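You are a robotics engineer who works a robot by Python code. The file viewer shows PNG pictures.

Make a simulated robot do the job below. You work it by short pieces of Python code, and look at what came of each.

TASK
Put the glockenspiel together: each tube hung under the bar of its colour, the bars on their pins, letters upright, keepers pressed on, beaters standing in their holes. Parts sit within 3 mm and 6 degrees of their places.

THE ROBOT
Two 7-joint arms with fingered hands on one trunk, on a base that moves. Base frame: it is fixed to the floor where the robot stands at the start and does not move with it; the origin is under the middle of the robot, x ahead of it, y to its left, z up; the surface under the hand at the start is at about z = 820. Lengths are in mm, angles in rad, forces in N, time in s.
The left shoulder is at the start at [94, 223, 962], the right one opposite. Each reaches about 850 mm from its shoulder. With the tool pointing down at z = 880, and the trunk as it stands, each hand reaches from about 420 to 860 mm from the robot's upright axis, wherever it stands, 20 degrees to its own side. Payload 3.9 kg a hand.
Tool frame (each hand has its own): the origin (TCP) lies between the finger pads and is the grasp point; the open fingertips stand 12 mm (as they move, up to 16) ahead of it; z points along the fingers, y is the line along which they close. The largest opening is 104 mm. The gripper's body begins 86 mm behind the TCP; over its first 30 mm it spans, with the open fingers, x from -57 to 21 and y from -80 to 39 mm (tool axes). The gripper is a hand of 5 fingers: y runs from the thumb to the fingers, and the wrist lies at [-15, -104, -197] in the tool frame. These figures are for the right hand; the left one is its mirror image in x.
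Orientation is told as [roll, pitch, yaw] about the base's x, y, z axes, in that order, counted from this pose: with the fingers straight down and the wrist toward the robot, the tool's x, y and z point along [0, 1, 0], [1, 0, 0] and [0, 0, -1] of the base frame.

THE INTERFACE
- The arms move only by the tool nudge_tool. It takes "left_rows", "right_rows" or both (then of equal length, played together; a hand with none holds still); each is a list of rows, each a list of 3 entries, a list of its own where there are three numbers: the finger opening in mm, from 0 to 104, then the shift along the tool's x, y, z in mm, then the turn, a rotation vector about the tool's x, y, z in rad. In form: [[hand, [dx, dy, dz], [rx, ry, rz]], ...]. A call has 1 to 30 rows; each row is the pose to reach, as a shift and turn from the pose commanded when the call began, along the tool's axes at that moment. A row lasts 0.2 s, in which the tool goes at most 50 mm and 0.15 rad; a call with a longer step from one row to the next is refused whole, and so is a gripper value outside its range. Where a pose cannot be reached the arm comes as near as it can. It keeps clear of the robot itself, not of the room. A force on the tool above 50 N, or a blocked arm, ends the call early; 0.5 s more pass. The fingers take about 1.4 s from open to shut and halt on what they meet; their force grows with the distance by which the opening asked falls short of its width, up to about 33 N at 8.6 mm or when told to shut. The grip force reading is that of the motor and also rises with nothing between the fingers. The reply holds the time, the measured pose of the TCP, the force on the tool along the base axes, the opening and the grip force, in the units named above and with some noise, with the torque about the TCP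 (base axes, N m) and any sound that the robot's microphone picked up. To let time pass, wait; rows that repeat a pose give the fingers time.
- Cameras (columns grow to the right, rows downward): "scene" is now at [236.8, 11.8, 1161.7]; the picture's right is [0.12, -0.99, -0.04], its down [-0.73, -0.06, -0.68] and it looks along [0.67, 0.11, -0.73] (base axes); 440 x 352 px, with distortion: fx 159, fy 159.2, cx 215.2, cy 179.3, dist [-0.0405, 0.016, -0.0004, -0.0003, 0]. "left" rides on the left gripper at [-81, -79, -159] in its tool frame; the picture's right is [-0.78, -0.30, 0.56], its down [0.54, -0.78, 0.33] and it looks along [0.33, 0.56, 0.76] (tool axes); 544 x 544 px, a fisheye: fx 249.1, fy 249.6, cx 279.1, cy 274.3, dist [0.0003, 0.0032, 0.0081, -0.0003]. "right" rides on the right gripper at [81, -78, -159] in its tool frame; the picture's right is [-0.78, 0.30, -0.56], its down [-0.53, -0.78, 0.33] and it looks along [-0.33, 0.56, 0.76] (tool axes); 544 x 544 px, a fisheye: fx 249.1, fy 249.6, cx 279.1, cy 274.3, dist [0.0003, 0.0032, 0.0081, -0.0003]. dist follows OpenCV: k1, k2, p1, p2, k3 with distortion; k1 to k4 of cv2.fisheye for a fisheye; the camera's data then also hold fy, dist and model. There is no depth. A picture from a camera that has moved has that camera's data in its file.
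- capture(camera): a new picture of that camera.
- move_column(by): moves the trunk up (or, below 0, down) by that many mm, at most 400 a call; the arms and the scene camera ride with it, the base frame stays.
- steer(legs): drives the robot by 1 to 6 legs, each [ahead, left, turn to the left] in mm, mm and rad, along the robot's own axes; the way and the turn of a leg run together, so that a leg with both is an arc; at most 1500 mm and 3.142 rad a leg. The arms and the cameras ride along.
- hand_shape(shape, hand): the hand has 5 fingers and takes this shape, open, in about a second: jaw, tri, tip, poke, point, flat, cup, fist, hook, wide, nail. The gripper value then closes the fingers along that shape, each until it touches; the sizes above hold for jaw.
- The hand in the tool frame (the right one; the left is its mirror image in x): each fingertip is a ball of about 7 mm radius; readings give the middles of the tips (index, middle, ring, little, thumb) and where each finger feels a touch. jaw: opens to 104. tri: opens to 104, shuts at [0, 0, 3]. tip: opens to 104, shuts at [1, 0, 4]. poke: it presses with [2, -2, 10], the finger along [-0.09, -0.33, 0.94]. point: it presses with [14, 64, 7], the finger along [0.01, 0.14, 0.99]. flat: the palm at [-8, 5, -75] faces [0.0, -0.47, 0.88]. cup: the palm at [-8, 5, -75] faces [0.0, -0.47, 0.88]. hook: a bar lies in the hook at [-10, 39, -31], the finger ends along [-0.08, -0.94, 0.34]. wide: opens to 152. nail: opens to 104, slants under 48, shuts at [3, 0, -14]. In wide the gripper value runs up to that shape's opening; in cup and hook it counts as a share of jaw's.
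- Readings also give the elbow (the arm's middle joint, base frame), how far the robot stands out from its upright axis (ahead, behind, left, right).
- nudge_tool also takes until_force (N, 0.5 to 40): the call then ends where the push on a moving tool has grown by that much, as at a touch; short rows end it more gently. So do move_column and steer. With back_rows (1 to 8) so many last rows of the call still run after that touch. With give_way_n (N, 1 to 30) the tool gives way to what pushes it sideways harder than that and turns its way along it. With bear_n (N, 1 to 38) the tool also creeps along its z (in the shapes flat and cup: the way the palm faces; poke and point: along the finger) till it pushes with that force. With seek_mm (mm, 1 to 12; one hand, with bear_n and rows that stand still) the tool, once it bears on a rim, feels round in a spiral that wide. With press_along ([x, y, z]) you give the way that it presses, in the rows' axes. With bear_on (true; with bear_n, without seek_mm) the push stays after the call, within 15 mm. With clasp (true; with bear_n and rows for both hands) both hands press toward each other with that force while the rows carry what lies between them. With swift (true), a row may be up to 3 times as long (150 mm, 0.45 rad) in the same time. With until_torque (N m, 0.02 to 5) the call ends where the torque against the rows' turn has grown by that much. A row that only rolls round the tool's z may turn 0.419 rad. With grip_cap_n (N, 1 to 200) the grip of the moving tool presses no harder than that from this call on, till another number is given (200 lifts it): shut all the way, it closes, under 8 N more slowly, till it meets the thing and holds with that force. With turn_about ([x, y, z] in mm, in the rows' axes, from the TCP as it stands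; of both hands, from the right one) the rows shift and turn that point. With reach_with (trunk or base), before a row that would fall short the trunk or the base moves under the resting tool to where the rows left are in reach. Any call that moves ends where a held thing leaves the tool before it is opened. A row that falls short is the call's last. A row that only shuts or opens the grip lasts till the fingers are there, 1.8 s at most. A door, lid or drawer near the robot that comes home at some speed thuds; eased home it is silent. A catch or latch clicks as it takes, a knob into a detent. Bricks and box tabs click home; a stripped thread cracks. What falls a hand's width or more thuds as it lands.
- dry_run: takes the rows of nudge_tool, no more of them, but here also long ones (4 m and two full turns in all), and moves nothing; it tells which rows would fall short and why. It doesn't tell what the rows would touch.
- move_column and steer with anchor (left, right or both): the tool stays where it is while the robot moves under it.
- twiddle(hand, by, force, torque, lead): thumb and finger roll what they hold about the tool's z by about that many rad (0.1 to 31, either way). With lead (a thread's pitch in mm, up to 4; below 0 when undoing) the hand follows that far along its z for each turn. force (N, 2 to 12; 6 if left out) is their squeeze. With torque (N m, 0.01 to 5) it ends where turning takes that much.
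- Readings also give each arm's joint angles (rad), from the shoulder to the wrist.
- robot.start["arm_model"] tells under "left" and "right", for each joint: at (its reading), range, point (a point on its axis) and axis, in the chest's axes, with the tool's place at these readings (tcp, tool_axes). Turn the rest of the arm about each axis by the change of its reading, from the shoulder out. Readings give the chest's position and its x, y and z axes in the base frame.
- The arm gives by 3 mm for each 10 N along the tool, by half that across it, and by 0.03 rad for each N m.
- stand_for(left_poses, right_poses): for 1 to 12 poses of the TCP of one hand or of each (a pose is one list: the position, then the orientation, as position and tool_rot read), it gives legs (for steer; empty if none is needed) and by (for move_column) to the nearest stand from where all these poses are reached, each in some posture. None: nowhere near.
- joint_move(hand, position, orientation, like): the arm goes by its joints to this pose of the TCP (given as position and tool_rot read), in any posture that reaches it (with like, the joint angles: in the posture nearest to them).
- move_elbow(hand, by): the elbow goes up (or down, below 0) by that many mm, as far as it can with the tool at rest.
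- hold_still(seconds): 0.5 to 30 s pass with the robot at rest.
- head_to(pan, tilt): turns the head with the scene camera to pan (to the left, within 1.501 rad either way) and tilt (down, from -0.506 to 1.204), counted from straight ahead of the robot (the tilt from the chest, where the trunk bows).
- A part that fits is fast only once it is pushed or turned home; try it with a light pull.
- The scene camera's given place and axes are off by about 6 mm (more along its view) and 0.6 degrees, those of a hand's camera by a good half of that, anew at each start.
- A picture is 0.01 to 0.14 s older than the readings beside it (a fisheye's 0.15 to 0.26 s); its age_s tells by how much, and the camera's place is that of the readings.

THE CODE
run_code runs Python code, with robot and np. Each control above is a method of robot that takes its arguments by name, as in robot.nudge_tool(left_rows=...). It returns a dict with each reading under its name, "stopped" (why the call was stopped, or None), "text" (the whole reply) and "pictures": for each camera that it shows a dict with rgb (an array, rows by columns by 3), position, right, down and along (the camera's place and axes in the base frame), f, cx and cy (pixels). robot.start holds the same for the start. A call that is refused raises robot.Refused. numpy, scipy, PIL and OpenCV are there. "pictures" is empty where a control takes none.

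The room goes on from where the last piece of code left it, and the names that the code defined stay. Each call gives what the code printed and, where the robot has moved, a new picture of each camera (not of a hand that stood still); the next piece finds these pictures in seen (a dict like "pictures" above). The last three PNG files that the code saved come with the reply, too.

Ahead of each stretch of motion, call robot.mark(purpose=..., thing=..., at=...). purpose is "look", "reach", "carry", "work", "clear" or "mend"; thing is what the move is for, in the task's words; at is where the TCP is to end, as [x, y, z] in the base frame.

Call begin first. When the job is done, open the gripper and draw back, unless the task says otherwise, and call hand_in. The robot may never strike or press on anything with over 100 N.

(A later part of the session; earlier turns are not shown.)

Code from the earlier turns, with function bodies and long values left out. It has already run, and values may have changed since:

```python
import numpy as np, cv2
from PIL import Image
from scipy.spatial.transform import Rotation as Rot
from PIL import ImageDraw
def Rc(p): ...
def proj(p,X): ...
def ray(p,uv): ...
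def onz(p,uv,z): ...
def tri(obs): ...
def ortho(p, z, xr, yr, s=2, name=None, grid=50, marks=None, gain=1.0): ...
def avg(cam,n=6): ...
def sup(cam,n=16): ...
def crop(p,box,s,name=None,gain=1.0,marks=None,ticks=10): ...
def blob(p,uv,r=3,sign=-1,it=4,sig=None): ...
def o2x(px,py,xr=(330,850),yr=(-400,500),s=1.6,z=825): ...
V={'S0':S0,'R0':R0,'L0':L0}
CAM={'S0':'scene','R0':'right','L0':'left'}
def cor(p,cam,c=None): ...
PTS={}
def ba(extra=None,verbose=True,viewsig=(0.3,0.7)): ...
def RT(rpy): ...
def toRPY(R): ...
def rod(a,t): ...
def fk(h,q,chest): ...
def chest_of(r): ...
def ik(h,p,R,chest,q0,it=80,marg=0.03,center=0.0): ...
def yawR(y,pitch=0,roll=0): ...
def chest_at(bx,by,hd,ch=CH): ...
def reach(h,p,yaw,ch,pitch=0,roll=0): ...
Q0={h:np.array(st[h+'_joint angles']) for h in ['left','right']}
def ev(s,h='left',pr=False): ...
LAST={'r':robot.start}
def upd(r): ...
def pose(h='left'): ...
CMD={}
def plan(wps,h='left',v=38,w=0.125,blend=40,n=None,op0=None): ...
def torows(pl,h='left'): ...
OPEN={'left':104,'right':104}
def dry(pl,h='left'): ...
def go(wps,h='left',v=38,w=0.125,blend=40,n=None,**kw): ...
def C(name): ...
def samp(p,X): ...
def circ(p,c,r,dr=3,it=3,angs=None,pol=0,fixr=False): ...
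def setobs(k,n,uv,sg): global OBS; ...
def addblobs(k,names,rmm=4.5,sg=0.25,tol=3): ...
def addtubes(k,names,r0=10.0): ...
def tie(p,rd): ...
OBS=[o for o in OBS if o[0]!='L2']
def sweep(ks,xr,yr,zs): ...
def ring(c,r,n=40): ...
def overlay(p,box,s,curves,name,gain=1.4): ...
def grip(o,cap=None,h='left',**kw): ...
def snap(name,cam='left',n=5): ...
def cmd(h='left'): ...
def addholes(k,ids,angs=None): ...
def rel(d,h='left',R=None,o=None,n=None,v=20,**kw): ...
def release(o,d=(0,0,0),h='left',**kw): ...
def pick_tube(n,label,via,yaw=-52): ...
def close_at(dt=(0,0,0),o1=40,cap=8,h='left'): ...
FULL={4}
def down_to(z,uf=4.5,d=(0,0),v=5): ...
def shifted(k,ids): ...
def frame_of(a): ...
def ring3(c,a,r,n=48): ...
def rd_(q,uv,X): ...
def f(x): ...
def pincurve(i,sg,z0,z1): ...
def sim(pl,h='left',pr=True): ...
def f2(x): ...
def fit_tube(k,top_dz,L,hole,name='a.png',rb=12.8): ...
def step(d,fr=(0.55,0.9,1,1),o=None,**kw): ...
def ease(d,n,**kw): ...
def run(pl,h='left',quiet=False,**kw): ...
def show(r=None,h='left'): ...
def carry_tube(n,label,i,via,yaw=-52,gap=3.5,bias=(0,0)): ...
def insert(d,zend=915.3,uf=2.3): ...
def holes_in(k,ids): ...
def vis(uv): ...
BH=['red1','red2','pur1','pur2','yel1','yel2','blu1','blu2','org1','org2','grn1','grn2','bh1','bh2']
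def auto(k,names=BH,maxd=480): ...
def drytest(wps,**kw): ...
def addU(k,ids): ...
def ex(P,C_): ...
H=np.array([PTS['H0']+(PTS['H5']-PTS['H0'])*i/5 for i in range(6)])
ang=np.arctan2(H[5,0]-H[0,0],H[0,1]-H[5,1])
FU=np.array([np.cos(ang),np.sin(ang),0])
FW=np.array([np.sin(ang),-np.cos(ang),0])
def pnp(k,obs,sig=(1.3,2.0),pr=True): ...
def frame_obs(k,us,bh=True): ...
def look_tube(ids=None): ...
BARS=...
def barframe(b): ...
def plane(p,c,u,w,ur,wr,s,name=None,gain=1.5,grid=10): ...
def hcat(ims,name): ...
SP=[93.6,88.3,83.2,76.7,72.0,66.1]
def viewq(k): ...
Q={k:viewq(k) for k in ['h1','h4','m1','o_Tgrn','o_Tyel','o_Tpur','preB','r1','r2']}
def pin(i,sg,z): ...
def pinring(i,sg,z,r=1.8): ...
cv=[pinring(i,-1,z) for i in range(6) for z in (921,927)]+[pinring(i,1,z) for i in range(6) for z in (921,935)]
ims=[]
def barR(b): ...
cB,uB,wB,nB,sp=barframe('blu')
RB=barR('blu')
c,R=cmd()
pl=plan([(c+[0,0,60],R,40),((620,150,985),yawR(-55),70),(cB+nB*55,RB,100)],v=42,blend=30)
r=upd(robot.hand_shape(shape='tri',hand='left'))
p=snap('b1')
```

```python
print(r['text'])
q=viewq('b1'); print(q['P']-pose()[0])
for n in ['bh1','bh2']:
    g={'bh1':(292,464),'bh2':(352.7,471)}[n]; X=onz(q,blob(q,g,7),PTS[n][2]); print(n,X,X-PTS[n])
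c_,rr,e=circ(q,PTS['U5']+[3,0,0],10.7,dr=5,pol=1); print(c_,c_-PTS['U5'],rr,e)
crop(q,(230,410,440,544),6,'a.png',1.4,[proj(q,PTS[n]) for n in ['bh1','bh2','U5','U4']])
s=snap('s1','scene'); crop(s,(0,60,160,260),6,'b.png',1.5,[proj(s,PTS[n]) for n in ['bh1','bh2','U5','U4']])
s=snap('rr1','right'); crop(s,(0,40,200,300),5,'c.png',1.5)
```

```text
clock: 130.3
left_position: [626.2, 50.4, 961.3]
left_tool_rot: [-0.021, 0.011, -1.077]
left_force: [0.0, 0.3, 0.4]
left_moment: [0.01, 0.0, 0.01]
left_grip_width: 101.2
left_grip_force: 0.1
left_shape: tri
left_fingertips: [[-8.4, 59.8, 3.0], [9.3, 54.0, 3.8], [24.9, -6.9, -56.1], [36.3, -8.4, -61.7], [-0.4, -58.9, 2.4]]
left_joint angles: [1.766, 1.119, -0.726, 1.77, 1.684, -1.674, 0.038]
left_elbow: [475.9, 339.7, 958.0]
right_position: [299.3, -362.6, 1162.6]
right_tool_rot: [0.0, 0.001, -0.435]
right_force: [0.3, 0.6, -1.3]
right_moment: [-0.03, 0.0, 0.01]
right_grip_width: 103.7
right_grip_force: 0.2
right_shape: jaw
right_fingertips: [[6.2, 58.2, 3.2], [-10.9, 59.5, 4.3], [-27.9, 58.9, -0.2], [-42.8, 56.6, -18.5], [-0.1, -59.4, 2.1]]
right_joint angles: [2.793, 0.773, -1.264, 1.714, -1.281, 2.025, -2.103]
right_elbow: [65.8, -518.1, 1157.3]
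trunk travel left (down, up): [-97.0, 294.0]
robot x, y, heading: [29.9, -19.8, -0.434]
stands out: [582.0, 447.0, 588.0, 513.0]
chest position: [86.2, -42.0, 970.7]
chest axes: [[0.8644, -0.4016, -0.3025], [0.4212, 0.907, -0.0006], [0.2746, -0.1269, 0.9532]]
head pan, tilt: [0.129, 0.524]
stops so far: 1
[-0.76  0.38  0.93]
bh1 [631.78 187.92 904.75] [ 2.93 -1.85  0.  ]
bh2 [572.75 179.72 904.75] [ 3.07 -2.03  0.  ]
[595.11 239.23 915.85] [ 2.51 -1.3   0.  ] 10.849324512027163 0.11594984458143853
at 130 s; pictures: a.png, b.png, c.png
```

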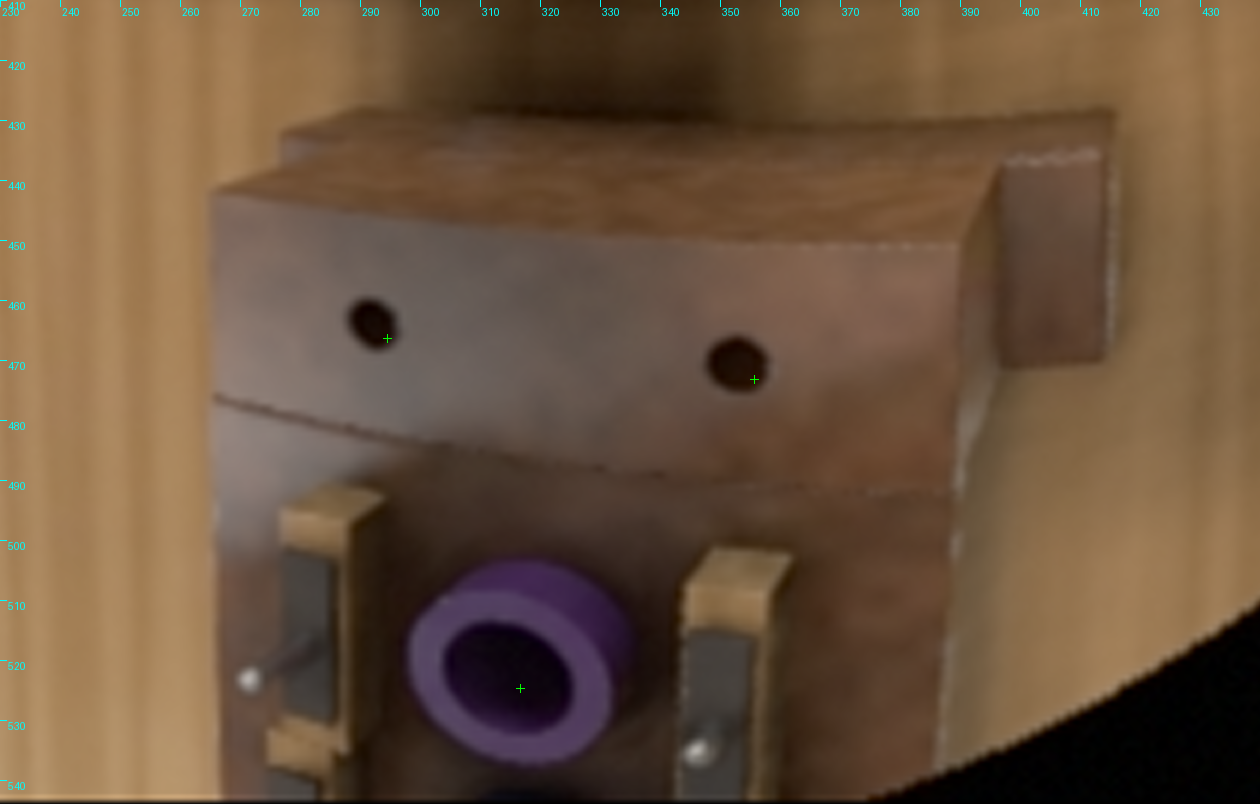

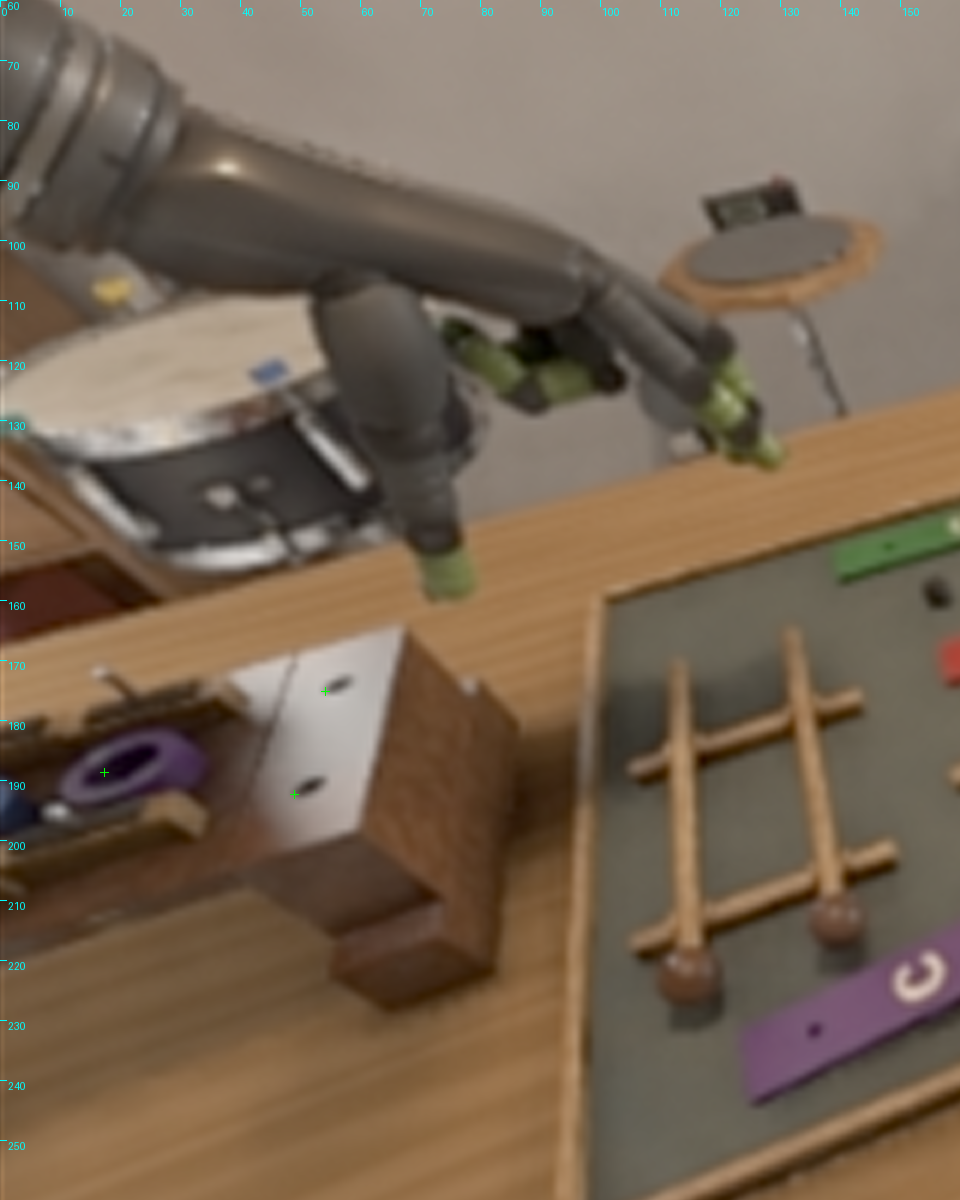

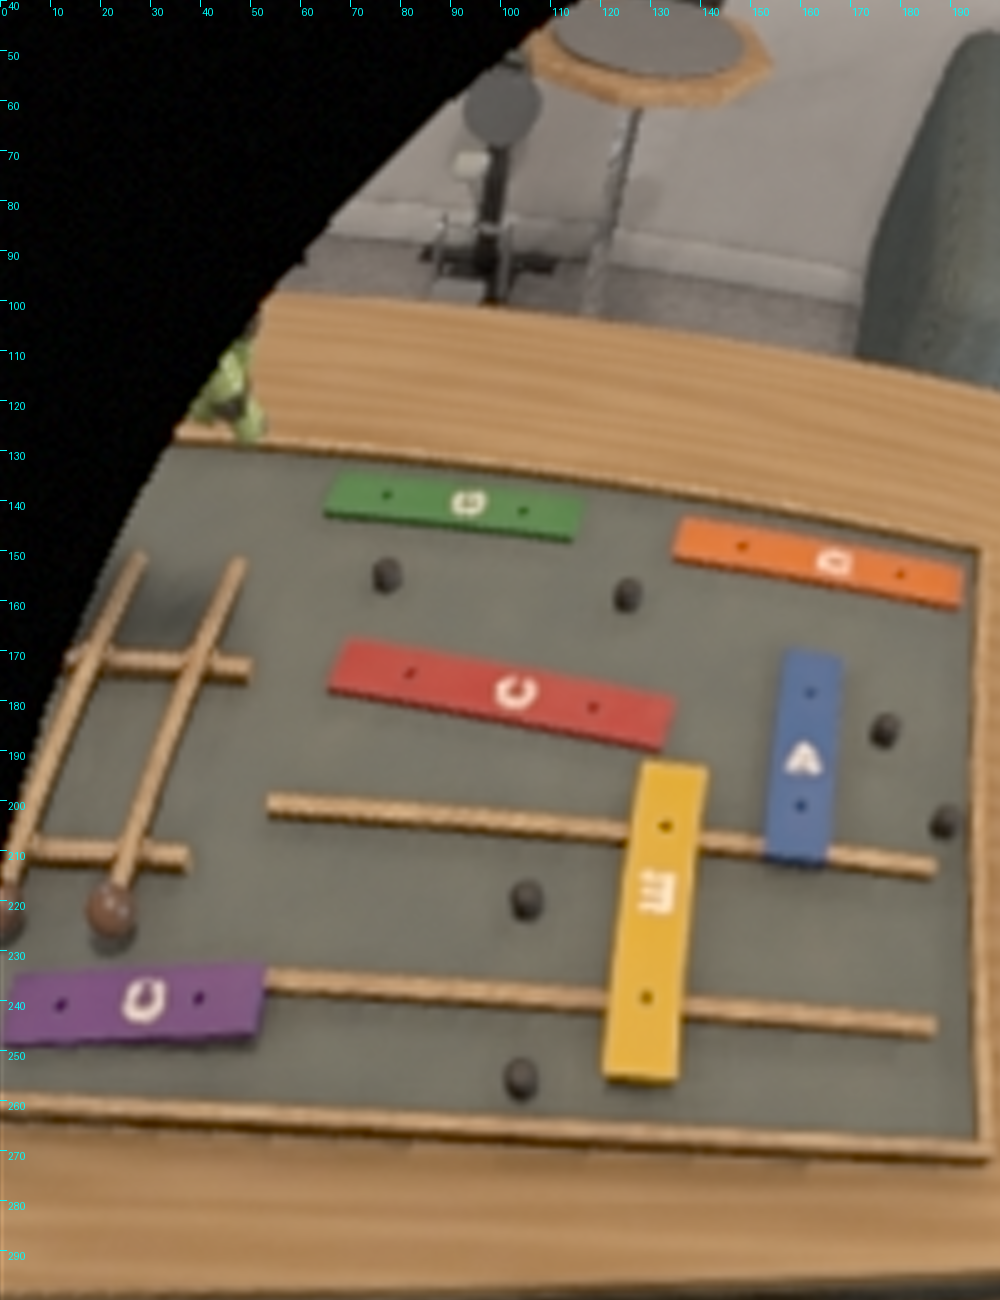

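```python
robot.mark(purpose='mend',thing='frame (raise the elbow clear of it)',at=[626,50,1040])
r=upd(robot.move_column(by=80)); show(r); print(r['chest position'],r['chest axes'],r['left_joint angles']); CMD.pop('left',None)
snap('b2')
S=[]
for k in V:
    rd=V[k].get('read')
    if rd and CAM[k]=='left' and k not in ('L0','L2','L2b','B0','b2') and 'left_joint angles' in rd: S.append((k,np.array(rd['left_joint angles']),chest_of(rd)))
def nullv(q,ch):
    P,Rr,ps,axs=fk('left',q,ch); J=np.concatenate([np.cross(axs,P-ps).T/300,axs.T]); n=np.linalg.svd(J)[2][-1]
    up=sum(n[i]*np.cross(axs[i],ps[3]-ps[i])[2] for i in range(3)); return n*np.sign(up),abs(up)
for k,q,ch in S:
    n,up=nullv(q,ch); print(k,q,'n',n,round(up),fk('left',q,ch)[2][3].round())
```

```text
t 131.9 p [626.5, 49.5, 1039.8] rpy [-1.2, 0.4, -61.7] F [0.7, 0.4, 0.3] M [0.01, 0.03, 0.01] w 104.0 gf 0.0 elb [463.1, 311.9, 1015.5] 
    ['the left forearm leant on something, up to 5 N', 'stops so far: 1']
[50.3, -26.4, 1058.8] [[0.8945, -0.4155, -0.1647], [0.4212, 0.907, -0.0006], [0.1496, -0.0689, 0.9863]] [1.463, 0.942, -0.513, 1.658, 1.494, -1.772, -0.037]
L1 [ 2.36  0.72 -1.2   1.9   1.68 -1.64  0.83] n [ 0.51  0.15 -0.67 -0.    0.28  0.44 -0.05] 91 [ 319.  426. 1089.]
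g [ 1.97  0.86 -1.26  2.23  1.55 -1.26  0.53] n [ 0.58  0.12 -0.67 -0.    0.17  0.43  0.01] 116 [320. 458. 990.]
h1 [ 2.03  0.96 -1.14  1.41  1.83 -1.53 -0.36] n [ 0.46  0.12 -0.74 -0.    0.35  0.3  -0.08] 75 [294. 481. 999.]
h2 [ 2.01  0.96 -1.14  1.43  1.83 -1.51 -0.36] n [ 0.46  0.12 -0.74 -0.    0.35  0.31 -0.08] 76 [294. 482. 995.]
h3 [ 1.99  0.96 -1.14  1.44  1.82 -1.5  -0.36] n [ 0.47  0.12 -0.74 -0.    0.34  0.31 -0.08] 77 [294. 482. 992.]
h4 [ 1.92  1.   -1.14  1.5   1.8  -1.44 -0.36] n [ 0.48  0.12 -0.74 -0.    0.32  0.3  -0.07] 78 [286. 489. 978.]
pre_Torg [ 2.06  0.18 -1.37  1.56  1.44 -1.24  0.52] n [ 0.46  0.09 -0.58 -0.    0.44  0.49  0.07] 134 [ 415.  264. 1025.]
g_Torg [ 2.06  0.19 -1.37  1.56  1.45 -1.24  0.52] n [ 0.46  0.09 -0.58 -0.    0.44  0.49  0.07] 134 [ 415.  265. 1025.]
o_Torg [ 2.02  1.07 -1.04  1.16  1.84 -1.72 -0.69] n [ 0.44  0.12 -0.77 -0.    0.37  0.25 -0.07] 56 [263. 505. 992.]
ins [ 1.82  2.02 -1.03  1.39  1.96 -1.57 -0.7 ] n [-0.74  0.19  0.19 -0.    0.46  0.38 -0.15] 100 [224. 474. 975.]
m1 [ 2.05  1.07 -1.07  1.15  1.84 -1.73 -0.69] n [ 0.44  0.12 -0.77 -0.    0.37  0.25 -0.07] 56 [264. 503. 996.]
m2 [ 1.82  1.69 -1.1   2.39  1.08 -0.9  -0.44] n [-0.73  0.04  0.67  0.   -0.01  0.09  0.06] 28 [ 73. 551. 968.]
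m3 [ 1.78  1.66 -1.14  2.32  1.   -0.84 -0.44] n [-0.72  0.03  0.68  0.   -0.01  0.06  0.05] 21 [ 84. 551. 967.]
m4 [ 1.77  1.66 -1.14  2.33  1.   -0.84 -0.44] n [-0.72  0.03  0.68  0.   -0.01  0.06  0.06] 21 [ 84. 551. 967.]
pre_Tpur [ 1.97  0.38 -1.33  1.78  1.39 -1.25  0.54] n [ 0.5   0.11 -0.6  -0.    0.34  0.5   0.1 ] 141 [406. 326. 990.]
g_Tpur [ 1.97  0.38 -1.33  1.78  1.39 -1.25  0.54] n [ 0.5   0.11 -0.6  -0.    0.34  0.5   0.1 ] 141 [406. 326. 990.]
o_Tpur [ 1.98  0.89 -1.12  1.48  1.76 -1.48 -0.25] n [ 0.46  0.14 -0.73 -0.    0.36  0.34 -0.07] 84 [314. 468. 988.]
pre_Tyel [ 1.97  0.3  -1.23  0.86  1.62 -1.3  -0.36] n [ 0.26  0.09 -0.69 -0.    0.6   0.29 -0.01] 70 [412. 303. 993.]
g_Tyel [ 1.97  0.31 -1.23  0.88  1.61 -1.3  -0.35] n [ 0.27  0.09 -0.69 -0.    0.6   0.29 -0.01] 71 [412. 305. 993.]
o_Tyel [ 2.02  1.04 -1.06  1.25  1.84 -1.67 -0.57] n [ 0.45  0.13 -0.76 -0.    0.36  0.27 -0.07] 62 [273. 498. 992.]
pre_Tgrn [ 2.05 -0.01 -1.45  0.86  1.41 -1.17  0.36] n [ 0.29  0.03 -0.65 -0.    0.62  0.31  0.05] 80 [ 419.  200. 1019.]
g_Tgrn [ 2.05 -0.01 -1.45  0.86  1.41 -1.17  0.35] n [ 0.29  0.03 -0.65 -0.    0.63  0.31  0.05] 79 [ 418.  200. 1019.]
o_Tgrn [ 2.02  1.02 -1.14  1.36  1.85 -1.57 -0.46] n [ 0.47  0.11 -0.75 -0.    0.34  0.28 -0.08] 69 [279. 493. 994.]
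preB [ 2.17  0.97 -1.17  1.57  1.72 -1.56  0.08] n [ 0.5   0.12 -0.74 -0.    0.3   0.32 -0.05] 73 [ 285.  485. 1027.]
pre_Tred [ 2.14  0.17 -1.46  1.46  1.23 -1.47  1.12] n [ 0.44  0.05 -0.6  -0.    0.47  0.44  0.16] 126 [ 512.   45. 1050.]
g_Tred [ 2.14  0.18 -1.46  1.47  1.23 -1.47  1.12] n [ 0.44  0.05 -0.6  -0.    0.47  0.44  0.16] 126 [ 512.   45. 1050.]
o_Tred [ 1.69  1.9  -0.68  1.25  1.87 -1.78 -0.65] n [-0.71  0.29  0.13 -0.    0.49  0.38 -0.12] 82 [261. 470. 990.]
r2 [ 1.7   1.91 -0.7   1.26  1.87 -1.77 -0.65] n [-0.71  0.28  0.14 -0.    0.49  0.38 -0.12] 83 [259. 470. 989.]
r1 [ 1.7   1.91 -0.7   1.26  1.87 -1.77 -0.64] n [-0.71  0.28  0.14 -0.    0.49  0.38 -0.12] 83 [259. 470. 989.]
rel0 [ 1.82  2.02 -1.04  1.39  1.96 -1.57 -0.71] n [-0.74  0.19  0.19 -0.    0.46  0.38 -0.15] 101 [223. 474. 975.]
b1 [ 1.77  1.12 -0.73  1.77  1.68 -1.67  0.04] n [ 0.49  0.24 -0.72 -0.    0.25  0.34 -0.04] 73 [476. 342. 957.]
at 132 s; pictures: scene, right, left
```

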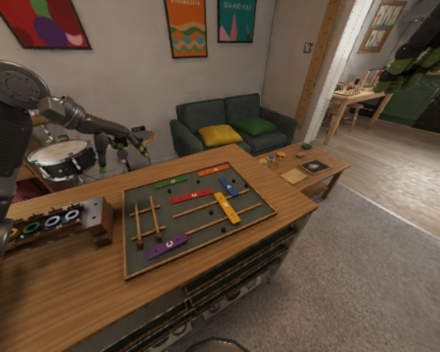

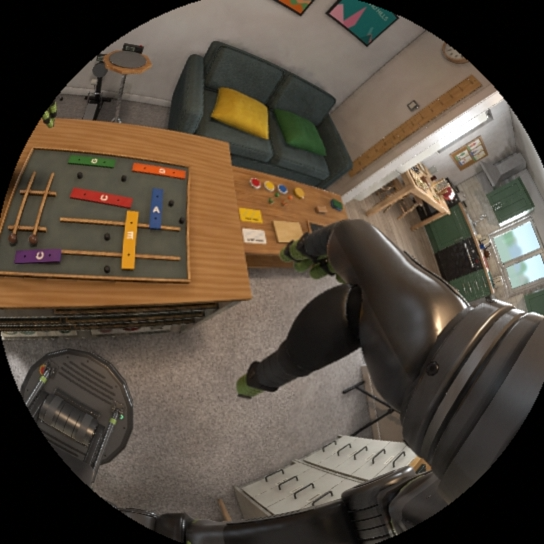

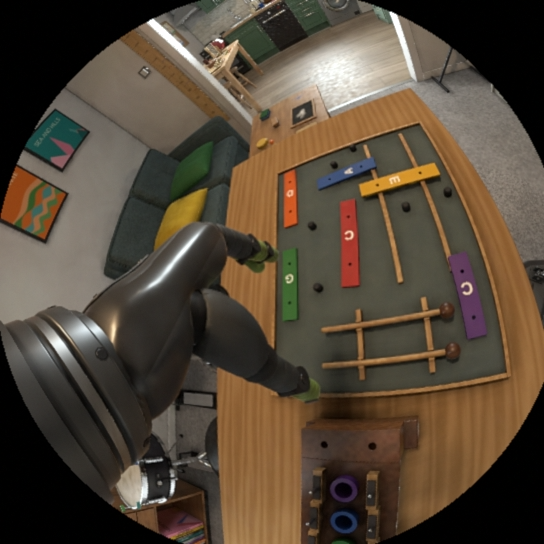

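```python
def replay(k0,pl_,upto=None):
    rd=V[k0]['read']; q=np.array(rd['left_joint angles']); ch=chest_of(rd); pp=np.array(rd['left_position']); out=[]
    for p,R,o in pl_[:upto]:
        q,e,a,ps=ik('left',p,R,ch,q,marg=0.0); out.append((p.round(),q.round(2),ps[3].round()))
    return out
for x in replay('rel0',pl)[::2]: print(x)
CH2=chest_of(LAST['r']); bx0,by0,hd0=LAST['r']['robot x, y, heading']
Rz=Rot.from_euler('z',-hd0).as_matrix(); CH2l=(Rz@(CH2[0]-[bx0,by0,0]),Rz@CH2[1]); chest_at.__defaults__=(CH2l,); print(CH2l[0])
Q0['left']=np.array([2.0,0.7,-1.2,1.6,1.6,-1.5,0.2])
T={'pur':((456,-11,844),9.6),'pl_pur':((593,240,950),-82),'blu':((643,-276,844),-83),'bluH':((643,-276,900),-83),'grn':((753,-54,843),7),
'yel+':((538,-227,846),97),'yel+H':((538,-227,875),97),'org':((774,-257,843),7),'orgH':((774,-257,870),7),
'pl_red':((563,471,925),-82),'pl_redH':((563,471,955),-82),'k4':((620,-343,843),-20),'k6':((457,-187,843),-20),'kp0':((610,477,960),-52)}
print(ev((bx0,by0,np.degrees(hd0)),pr=True))
res=[]
for hd in [-20,-25,-30,-35]:
    for by in [-60,-40,-20,0,20]:
        for n_ in [27,40,52]:
            bx=(n_-by*np.sin(ang))/np.cos(ang); b,o=ev((bx,by,hd)); res.append((round(b),(round(bx),by,hd),o))
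for x in sorted(res)[:10]: print(x)
```

```text
(array([562., 474., 931.]), array([ 1.79,  2.  , -0.97,  1.37,  1.94, -1.61, -0.68]), array([232., 474., 978.]))
(array([567., 445., 977.]), array([ 1.72,  1.91, -0.74,  1.36,  1.9 , -1.73, -0.58]), array([260., 470., 987.]))
(array([582., 365., 979.]), array([ 1.72,  1.84, -0.73,  1.55,  1.93, -1.68, -0.42]), array([281., 467., 984.]))
(array([596., 286., 981.]), array([ 1.7 ,  1.7 , -0.67,  1.68,  1.9 , -1.67, -0.27]), array([323., 455., 979.]))
(array([610., 206., 984.]), array([ 1.71,  1.49, -0.62,  1.74,  1.82, -1.7 , -0.12]), array([384., 426., 967.]))
(array([621., 127., 980.]), array([ 1.74,  1.27, -0.64,  1.76,  1.73, -1.72, -0.02]), array([440., 382., 959.]))
(array([626.,  48., 964.]), array([ 1.75,  1.09, -0.7 ,  1.76,  1.66, -1.68,  0.04]), array([479., 336., 952.]))
(array([632., -31., 947.]), array([ 1.76,  0.9 , -0.77,  1.7 ,  1.58, -1.64,  0.05]), array([511., 280., 947.]))
(array([ 637., -109.,  930.]), array([ 1.77,  0.7 , -0.85,  1.57,  1.52, -1.59,  0.02]), array([531., 218., 944.]))
(array([ 642., -188.,  914.]), array([ 1.79,  0.49, -0.91,  1.37,  1.47, -1.53, -0.07]), array([539., 150., 945.]))
(array([ 646., -261.,  898.]), array([ 1.82,  0.29, -0.95,  1.1 ,  1.45, -1.47, -0.22]), array([533.,  82., 953.]))
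[  21.28    2.59 1058.8 ]
pur 7 [1.74, 0.77, -1.63, 2.45, 1.03, -1.95, 2.19] [ 493.76  250.82 1053.18] 251
pl_pur 0 [1.6, 1.6, -1.15, 1.62, 2.11, -1.48, -0.92] [ 324.45  454.3  1059.36] 464
blu 0 [1.59, 0.28, -1.31, 1.0, 1.56, -1.07, -0.37] [ 496.67   92.07 1012.6 ] 572
bluH 0 [1.68, 0.27, -1.28, 0.98, 1.59, -1.16, -0.35] [ 498.18   88.5  1041.28] 574
grn 0 [1.67, 0.66, -1.5, 1.36, 0.89, -1.4, 1.31] [ 501.67  213.69 1036.13] 515
yel+ 0 [1.94, -0.27, -2.26, 0.66, 2.14, -1.95, 2.88] [ 413.42  -62.16 1104.96] 609
yel+H 0 [2.03, -0.3, -2.39, 0.65, 2.3, -1.95, 2.83] [ 402.74  -66.17 1129.07] 609
org 16 [1.71, -0.12, -1.55, 0.31, 0.97, -1.2, 1.1] [ 445.96  -28.98 1043.99] 629
orgH 16 [1.75, -0.12, -1.54, 0.31, 0.99, -1.24, 1.08] [ 446.4   -28.46 1057.86] 628
pl_red 0 [1.65, 1.73, -1.24, 1.01, 2.11, -1.83, -1.57] [ 285.92  470.45 1061.49] 571
pl_redH 0 [1.69, 1.7, -1.14, 0.98, 2.04, -1.93, -1.52] [ 295.59  466.91 1061.72] 575
k4 0 [1.7, -0.0, -1.55, 1.0, 0.94, -1.28, 1.17] [ 466.22    3.63 1041.73] 572
k6 0 [1.71, 0.41, -1.59, 2.09, 0.9, -1.68, 1.74] [ 504.94  131.04 1043.44] 351
kp0 0 [1.75, 1.72, -1.18, 1.04, 1.95, -1.63, -1.07] [ 288.18  469.7  1059.52] 567
(np.float64(38.845414505293206), ['pur 6', 'org 15', 'orgH 16'])
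(16, (50, 20, -30), ['pur 9', 'org 3', 'orgH 3'])
(18, (25, 20, -35), ['pur 15'])
(20, (43, -20, -25), ['pur 18'])
(22, (40, 0, -30), ['pur 21'])
(23, (58, -40, -20), ['pur 23'])
(24, (35, -60, -20), ['pur 19', 'org 2', 'orgH 2'])
(25, (27, 0, -30), ['pur 12', 'org 6', 'orgH 6'])
(25, (38, 20, -35), ['pur 24'])
(26, (33, -40, -25), ['pur 25'])
(27, (55, -20, -25), ['pur 27'])
at 132 s; pictures: none, as the robot has not moved
```

```python
def boxd(X,ur=(-90,90),wr=(-45,320),zt=943):
    d=X-H[0]; u=d@FU; w=d@FW
    return np.linalg.norm([max(ur[0]-u,0,u-ur[1]),max(wr[0]-w,0,w-wr[1]),max(X[2]-zt,0)])
def clear(pl,q=None,ch=None,pr=True):
    r=LAST['r']; q=np.array(r['left_joint angles']) if q is None else q; ch=ch or chest_of(r); worst=(1e9,); emax=0; zmin=1e9
    for p,R,o in pl:
        q,e,a,ps=ik('left',p,R,ch,q,marg=0.0); emax=max(emax,e+300*a); zmin=min(zmin,ps[3][2])
        d=min(boxd(ps[3]+(ps[j]-ps[3])*t) for j in (1,5) for t in (0,0.2,0.4))
        if d<worst[0]: worst=(round(d),ps[3].round(),p.round())
    if pr: print('elbow clearance',worst,'min z %.0f'%zmin,'ik err %.1f'%emax,'end q',q.round(2).tolist(),ps[3].round())
    return worst[0],emax,q
def raised(dz):
    r=LAST['r']; q=np.array(r['left_joint angles']); ch=chest_of(r); P,R,ps,_=fk('left',q,ch); z0=ps[3][2]
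    for it in range(200):
        n,up=nullv(q,ch); q=ik('left',P,R,ch,q+n*0.02,marg=0)[0]
        if fk('left',q,ch)[2][3][2]>z0+dz: break
    return q
cB,uB,wB,nB,sp=barframe('pur'); RB=barR('pur'); print(np.degrees(toRPY(RB)))
for dz in [0,30,60,90]:
    q=raised(dz); print(dz,q)
    for Rt in [RB,yawR(9.6)]:
        pl=plan([(cB+[20,0,60],Rt,50),(cB+[0,0,3.5],Rt,45)]); a,b,q2=clear(pl,q)
    pl2=plan([(cB+[0,0,60],Rt,0),((560,120,975),yawR(-50),0),((593,240,970),yawR(-82),0),((593,240,930),yawR(-82),0)]); 
    CMD['left']=(cB,Rt); pl2=plan([(cB+[0,0,60],Rt,0),((560,120,975),yawR(-50),0),((593,240,970),yawR(-82),0),((593,240,930),yawR(-82),0)]); CMD.pop('left'); clear(pl2,q2)
print(drytest([(cB+[20,0,60],RB,50),(cB+[0,0,3.5],RB,45)])); print(drytest([(cB+[20,0,60],yawR(9.6),50),(cB+[0,0,3.5],yawR(9.6),45)]))
```

```text
[-5.26  0.    9.62]
0 [ 1.47  0.95 -0.53  1.66  1.5  -1.76 -0.04]
elbow clearance (43, array([464., 302., 976.]), array([512.,   3., 933.])) min z 976 ik err 3.2 end q [1.57, 0.84, -1.46, 2.51, 0.91, -1.98, 2.15] [ 484.  273. 1016.]
elbow clearance (50, array([465., 304., 985.]), array([526.,   9., 946.])) min z 985 ik err 0.0 end q [1.67, 0.79, -1.55, 2.47, 1.0, -2.0, 2.17] [ 492.  255. 1036.]
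elbow clearance (100, array([ 493.,  254., 1042.]), array([456., -11., 855.])) min z 1042 ik err 0.0 end q [1.8, 1.62, -1.4, 1.64, 2.11, -1.43, -0.95] [ 320.  456. 1056.]
30 [ 1.62  1.05 -0.78  1.66  1.62 -1.62 -0.03]
elbow clearance (73, array([ 471.,  304., 1012.]), array([498.,  -2., 920.])) min z 1012 ik err 3.2 end q [1.57, 0.84, -1.46, 2.51, 0.91, -1.98, 2.15] [ 484.  273. 1016.]
elbow clearance (82, array([ 470.,  308., 1022.]), array([512.,   3., 933.])) min z 1022 ik err 0.0 end q [1.67, 0.79, -1.55, 2.47, 1.0, -2.0, 2.17] [ 492.  255. 1036.]
elbow clearance (100, array([ 493.,  254., 1042.]), array([456., -11., 855.])) min z 1042 ik err 0.0 end q [1.8, 1.62, -1.4, 1.64, 2.11, -1.43, -0.95] [ 320.  456. 1056.]
60 [ 1.83  1.13 -1.09  1.66  1.73 -1.49 -0.05]
elbow clearance (84, array([ 485.,  273., 1027.]), array([456., -11., 844.])) min z 1027 ik err 3.2 end q [1.62, 0.84, -1.51, 2.51, 0.93, -1.95, 2.17] [ 485.  273. 1027.]
elbow clearance (93, array([ 492.,  255., 1036.]), array([456., -11., 844.])) min z 1036 ik err 0.0 end q [1.67, 0.79, -1.55, 2.47, 1.0, -2.0, 2.17] [ 492.  255. 1036.]
elbow clearance (100, array([ 493.,  254., 1042.]), array([456., -11., 855.])) min z 1042 ik err 0.0 end q [1.8, 1.62, -1.4, 1.64, 2.11, -1.43, -0.95] [ 320.  456. 1056.]
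90 [ 2.08  1.16 -1.43  1.66  1.84 -1.38 -0.07]
elbow clearance (141, array([ 486.,  269., 1086.]), array([456., -11., 844.])) min z 1086 ik err 3.2 end q [1.9, 0.83, -1.8, 2.51, 1.01, -1.78, 2.29] [ 486.  269. 1086.]
elbow clearance (141, array([ 492.,  251., 1086.]), array([456., -11., 844.])) min z 1086 ik err 0.0 end q [1.89, 0.77, -1.78, 2.47, 1.07, -1.85, 2.26] [ 492.  251. 1086.]
elbow clearance (147, array([ 321.,  456., 1053.]), array([593., 240., 930.])) min z 1053 ik err 0.0 end q [2.04, 1.62, -1.63, 1.64, 2.1, -1.44, -0.94] [ 321.  456. 1053.]
left hand would fall short: row 14 (row 14: joint 4 at its end (1 is at the shoulder); short by 14.0 mm and 0.0 rad; the last pose is in reach with the trunk moved by 50.0 mm; with reach_with the robot looks for a place from which
every row is in reach
at 132 s; pictures: scene
```

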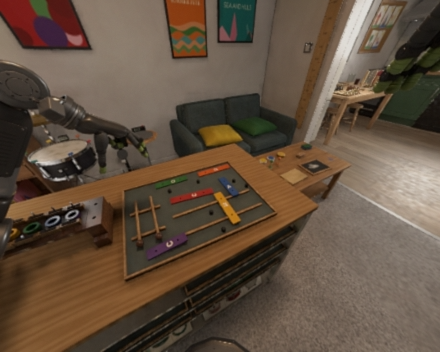

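```python
Q['b1']=viewq('b1'); Q['B0']=viewq('B0'); Q['L2b']=viewq('L2b'); Q['L1']=viewq('L1'); Q['pre_Tpur']=viewq('pre_Tpur');Q['pre_Tyel']=viewq('pre_Tyel')
hd={'R':[('b1',(452.3,294.2)),('B0',(475.5,358)),('L2b',(297.8,261.7)),('pre_Tpur',(309.7,404.3))],'L':[('b1',(460.8,345.4)),('B0',(477.5,404.8)),('L2b',(291.6,306.2)),('pre_Tpur',(299.5,468.5))]}
for k,ob in hd.items():
    X,e=tri([(Q[a],np.array(u)) for a,u in ob]); PTS['head'+k]=X; print(k,X,e)
tl={'R':[('b1',(296,320.3)),('B0',(328,370.7)),('pre_Tyel',(366.5,279.5)),('L1',(296.2,236.7))],'L':[('b1',(295.5,363)),('B0',(327.5,410.5)),('pre_Tyel',(361.5,345)),('L1',(281,261.3))]}
for k,ob in tl.items():
    X,e=tri([(Q[a],np.array(u)) for a,u in ob]); PTS['tail'+k]=X; print(k,X,e,np.linalg.norm(X-PTS['head'+k]))
u0=uB*[1,1,0]; u0/=np.linalg.norm(u0)
for k in 'RL': d=PTS['head'+k]-cB; print(d@u0,d@wB,d[2])
plane(Q['pre_Tpur'],cB*[1,1,0]+[0,0,838],u0,wB,(-80,80),(-60,70),6,'a.png')
```

```text
R [490.54  10.33 845.32] [array([-0.1, -0.1]), array([-0. , -0.6]), array([0.3, 0.2]), array([-0.4,  0.8])]
L [483.44  64.8  845.76] [array([0.4, 0.2]), array([ 0.3, -0.1]), array([0.5, 0.4]), array([-1.4, -0.9])]
R [677.91  33.1  847.04] [array([0.4, 0.4]), array([ 0.3, -0.1]), array([-0.5,  0.1]), array([-0.1, -0.4])] 188.7504384246516
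L [670.86  87.28 848.79] [array([0.8, 0.8]), array([-0.2,  0.2]), array([-0.4, -1.2]), array([-0. , -0.2])] 188.78748133496185
15.235855742576328 37.166173371009485 4.667755350170182
70.12717721991646 39.263556839655706 5.113471748470147
at 132 s; pictures: a.png
```

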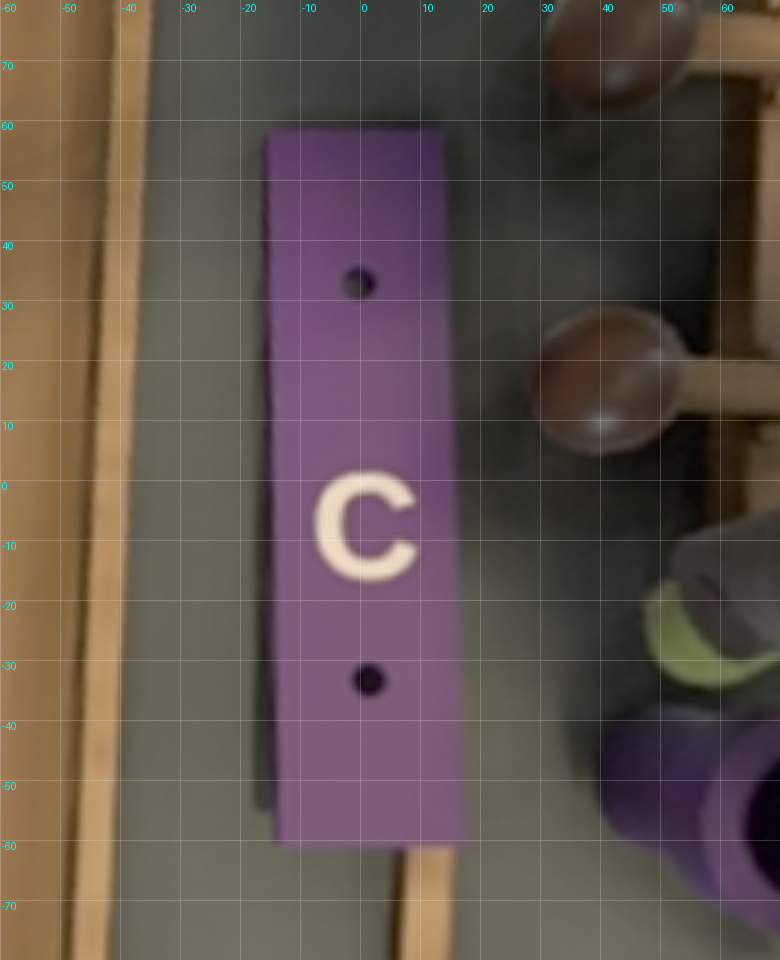

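```python
robot.mark(purpose='mend',thing='frame (raise the elbow clear of it)',at=pose()[0].round().tolist())
r=upd(robot.move_elbow(hand='left',by=90)); show(r); print(r['left_joint angles']); CMD.pop('left',None)
Rp=yawR(9.62); G=cB*[1,1,0]-14*u0+[0,0,843.8]-Rp@[0,-0.7,0]
pl=plan([(G+[15,0,75],Rp,46),(G+[0,0,24],Rp,41)],blend=25)+[(G+[0,0,23],Rp,41)]
cl,e,_=clear(pl+[(G,Rp,41)]); d=dry(pl+[(G,Rp,41)])
if cl>105 and 'every row' in d['text']:
    robot.mark(purpose='reach',thing='purple bar',at=G.round().tolist())
    r=run(pl); print(r['left_fingertips'])
    p=snap('bp1'); print(auto('bp1')); q=viewq('bp1'); print(q['P']-G)
    crop(q,(180,200,420,440),5,'a.png',1.4,[proj(q,PTS[n]) for n in ['pur1','pur2']])
```

```text
t 133.7 p [626.6, 50.1, 1043.6] rpy [-1.1, 0.5, -61.8] F [0.2, -0.3, 0.7] M [-0.01, 0.02, 0.0] w 104.0 gf 0.0 elb [430.5, 364.8, 1105.1] 
    ['stops so far: 1']
[1.995, 1.152, -1.328, 1.66, 1.801, -1.407, -0.065]
elbow clearance (130, array([ 495.,  239., 1073.]), array([459., -25., 844.])) min z 1073 ik err 0.0 end q [1.8, 0.73, -1.72, 2.42, 1.04, -1.89, 2.24] [ 495.  239. 1073.]
dry: every row is in reach
left fingertips at the last pose, as now bent (base frame): [[518.0, -22.0, 839.0], [515.0, -5.0, 838.0], [447.0, -1.0, 898.0], [443.0, 10.0, 904.0], [400.0, -34.0, 840.0]]
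t 137.7 p [458.0, -24.4, 865.9] rpy [0.1, 0.1, 9.9] F [-0.3, -0.2, 0.2] M [0.0, 0.04, 0.03] w 40.6 gf 0.1 elb [488.0, 236.4, 1120.5] 
    ['stops so far: 1']
[[-9.1, 26.8, 3.8], [8.8, 28.1, 4.0], [24.9, -7.3, -55.5], [36.2, -7.2, -61.1], [-0.2, -27.6, 3.4]]
['red1', 'red2', 'pur2', 'yel1', 'yel2', 'blu1', 'blu2', 'org1', 'grn1', 'grn2']
[-0.62 -0.24 22.72]
at 138 s; pictures: scene, left, a.png
```

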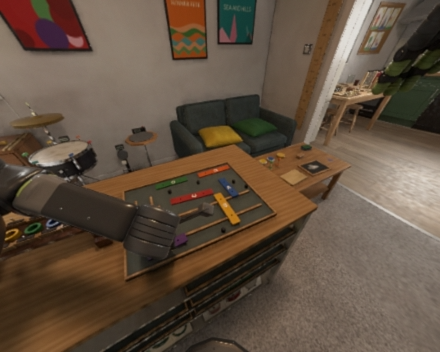

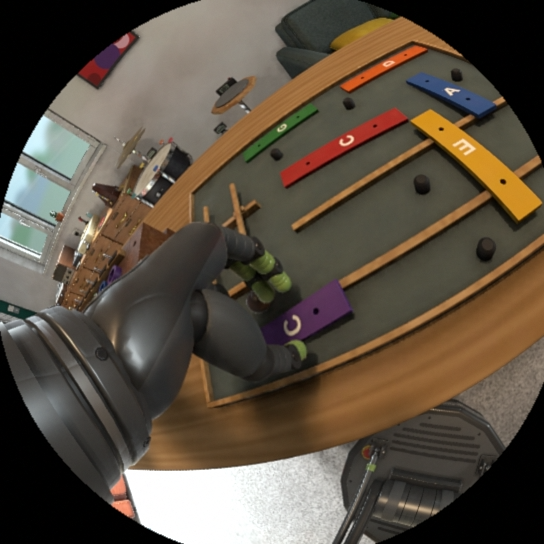

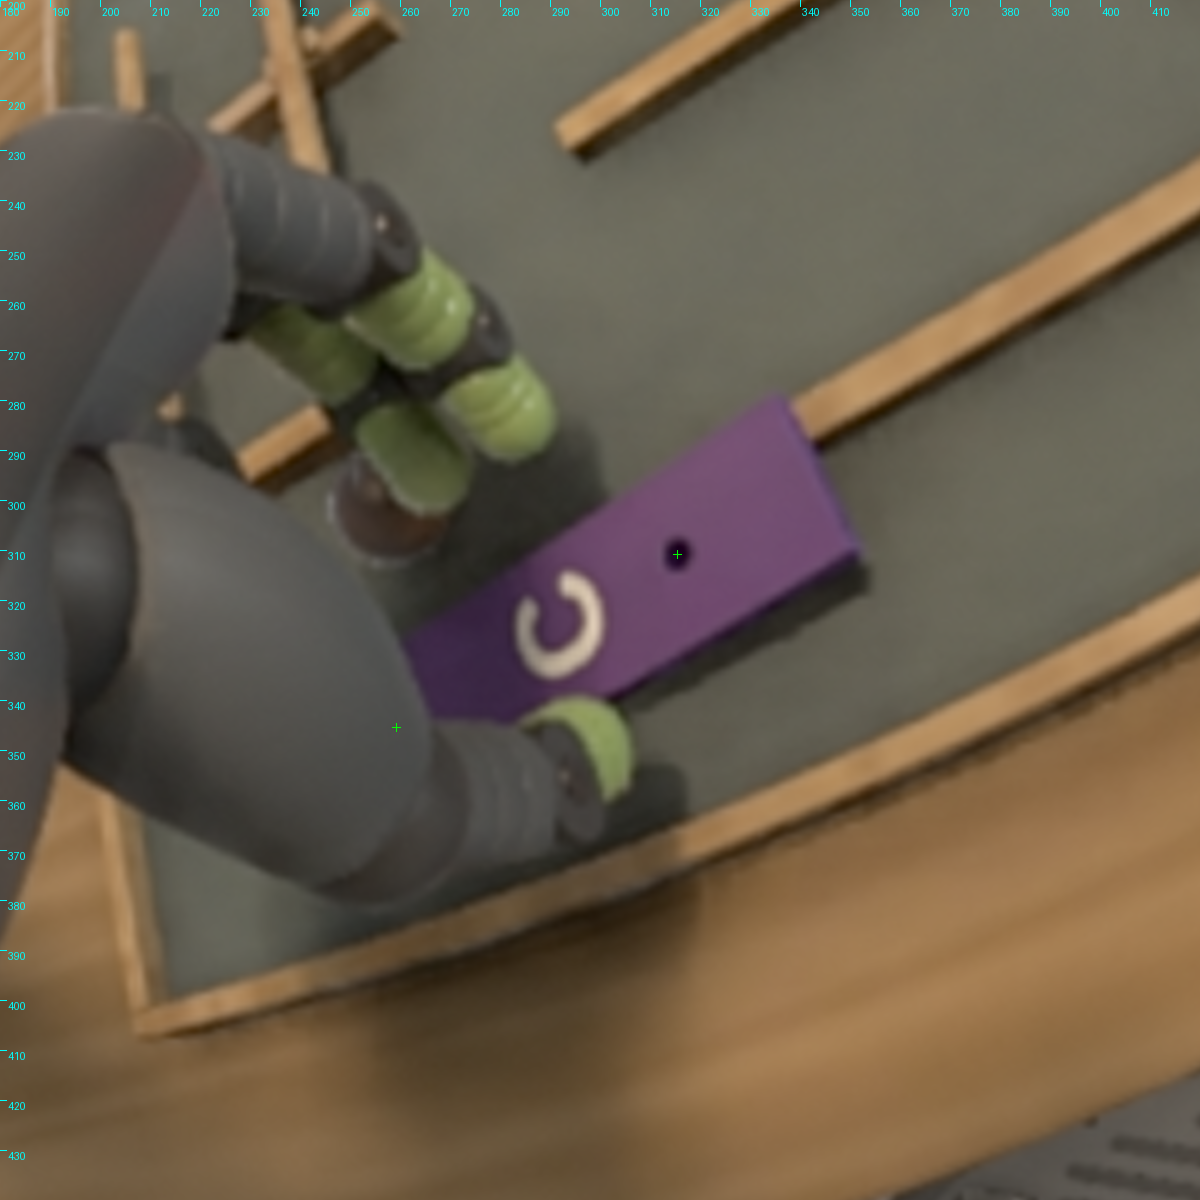

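```python
c,R=cmd()
r=run([(c+[0.3,0,-z],R,40) for z in (4,9,14,17.5,19.5,21,22,23,24)],until_force=2)
p=snap('bp2'); auto('bp2'); q=viewq('bp2'); print(q['P']-G)
crop(q,(220,240,380,380),7,'a.png',1.4,[proj(q,PTS[n]) for n in ['pur1','pur2']])
```

```text
t 139.9 p [459.5, -25.1, 840.8] rpy [0.1, 0.1, 9.9] F [0.3, 0.3, -0.1] M [0.05, 0.02, -0.02] w 40.6 gf 0.0 elb [490.9, 232.8, 1113.5] 
    ['stops so far: 1']
[-0.74  0.82 -0.67]
at 140 s; pictures: scene, left, a.png
```

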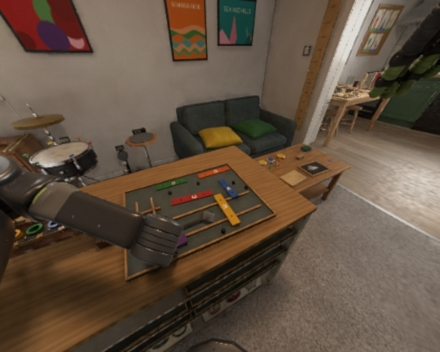

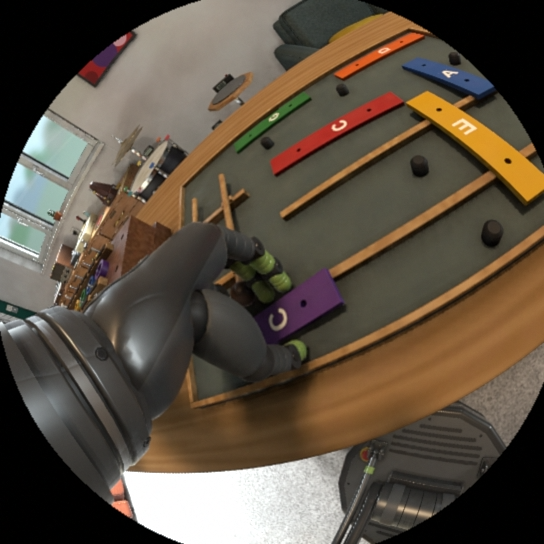

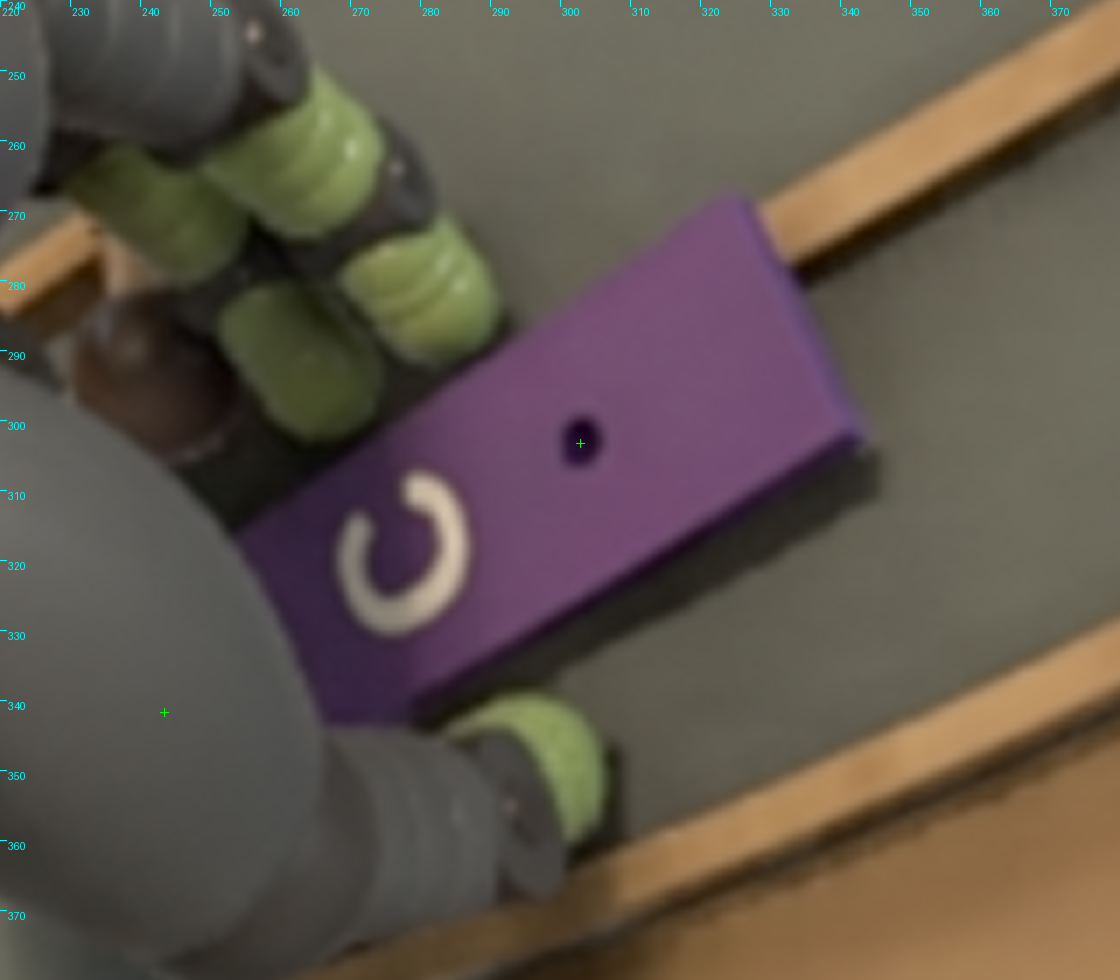

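```python
r=grip(0,16); print(r['left_fingertips'])
p=snap('bp3'); 
def trayq(k,names=None):
    global OBS
    got=auto(k,names or [n for n in BH if n not in GONE]); return pnp(k,[(PTS[o[1]],o[2],o[3]) for o in OBS if o[0]==k and o[1] in got])
GONE={'bh1','bh2','pur1','pur2'}
q=trayq('bp3')
crop(q,(220,240,380,380),7,'a.png',1.4,[proj(q,PTS[n]) for n in ['pur1','pur2']])
```

```text
t 141.1 p [459.5, -25.0, 840.7] rpy [0.1, 0.1, 9.9] F [0.8, -0.9, 0.0] M [-0.01, -0.05, 0.0] w 26.1 gf 15.7 elb [490.9, 232.8, 1113.5] 
    ['left_mean force: [0.16, 0.03, 0.28]', 'left_touch: [[-9.2, 15.2, 4.2], [8.3, 14.9, 4.4], -, -, [-0.3, -14.9, 2.8]]', 'stops so far: 1']
[[-9.2, 20.8, 4.1], [8.2, 19.6, 3.4], [25.2, -7.0, -57.6], [35.9, -8.2, -63.7], [0.2, -20.0, 3.5]]
pnp bp3 8 rms 0.08 true-read [0.23 0.98 2.21]
at 141 s; pictures: scene, left, a.png
```

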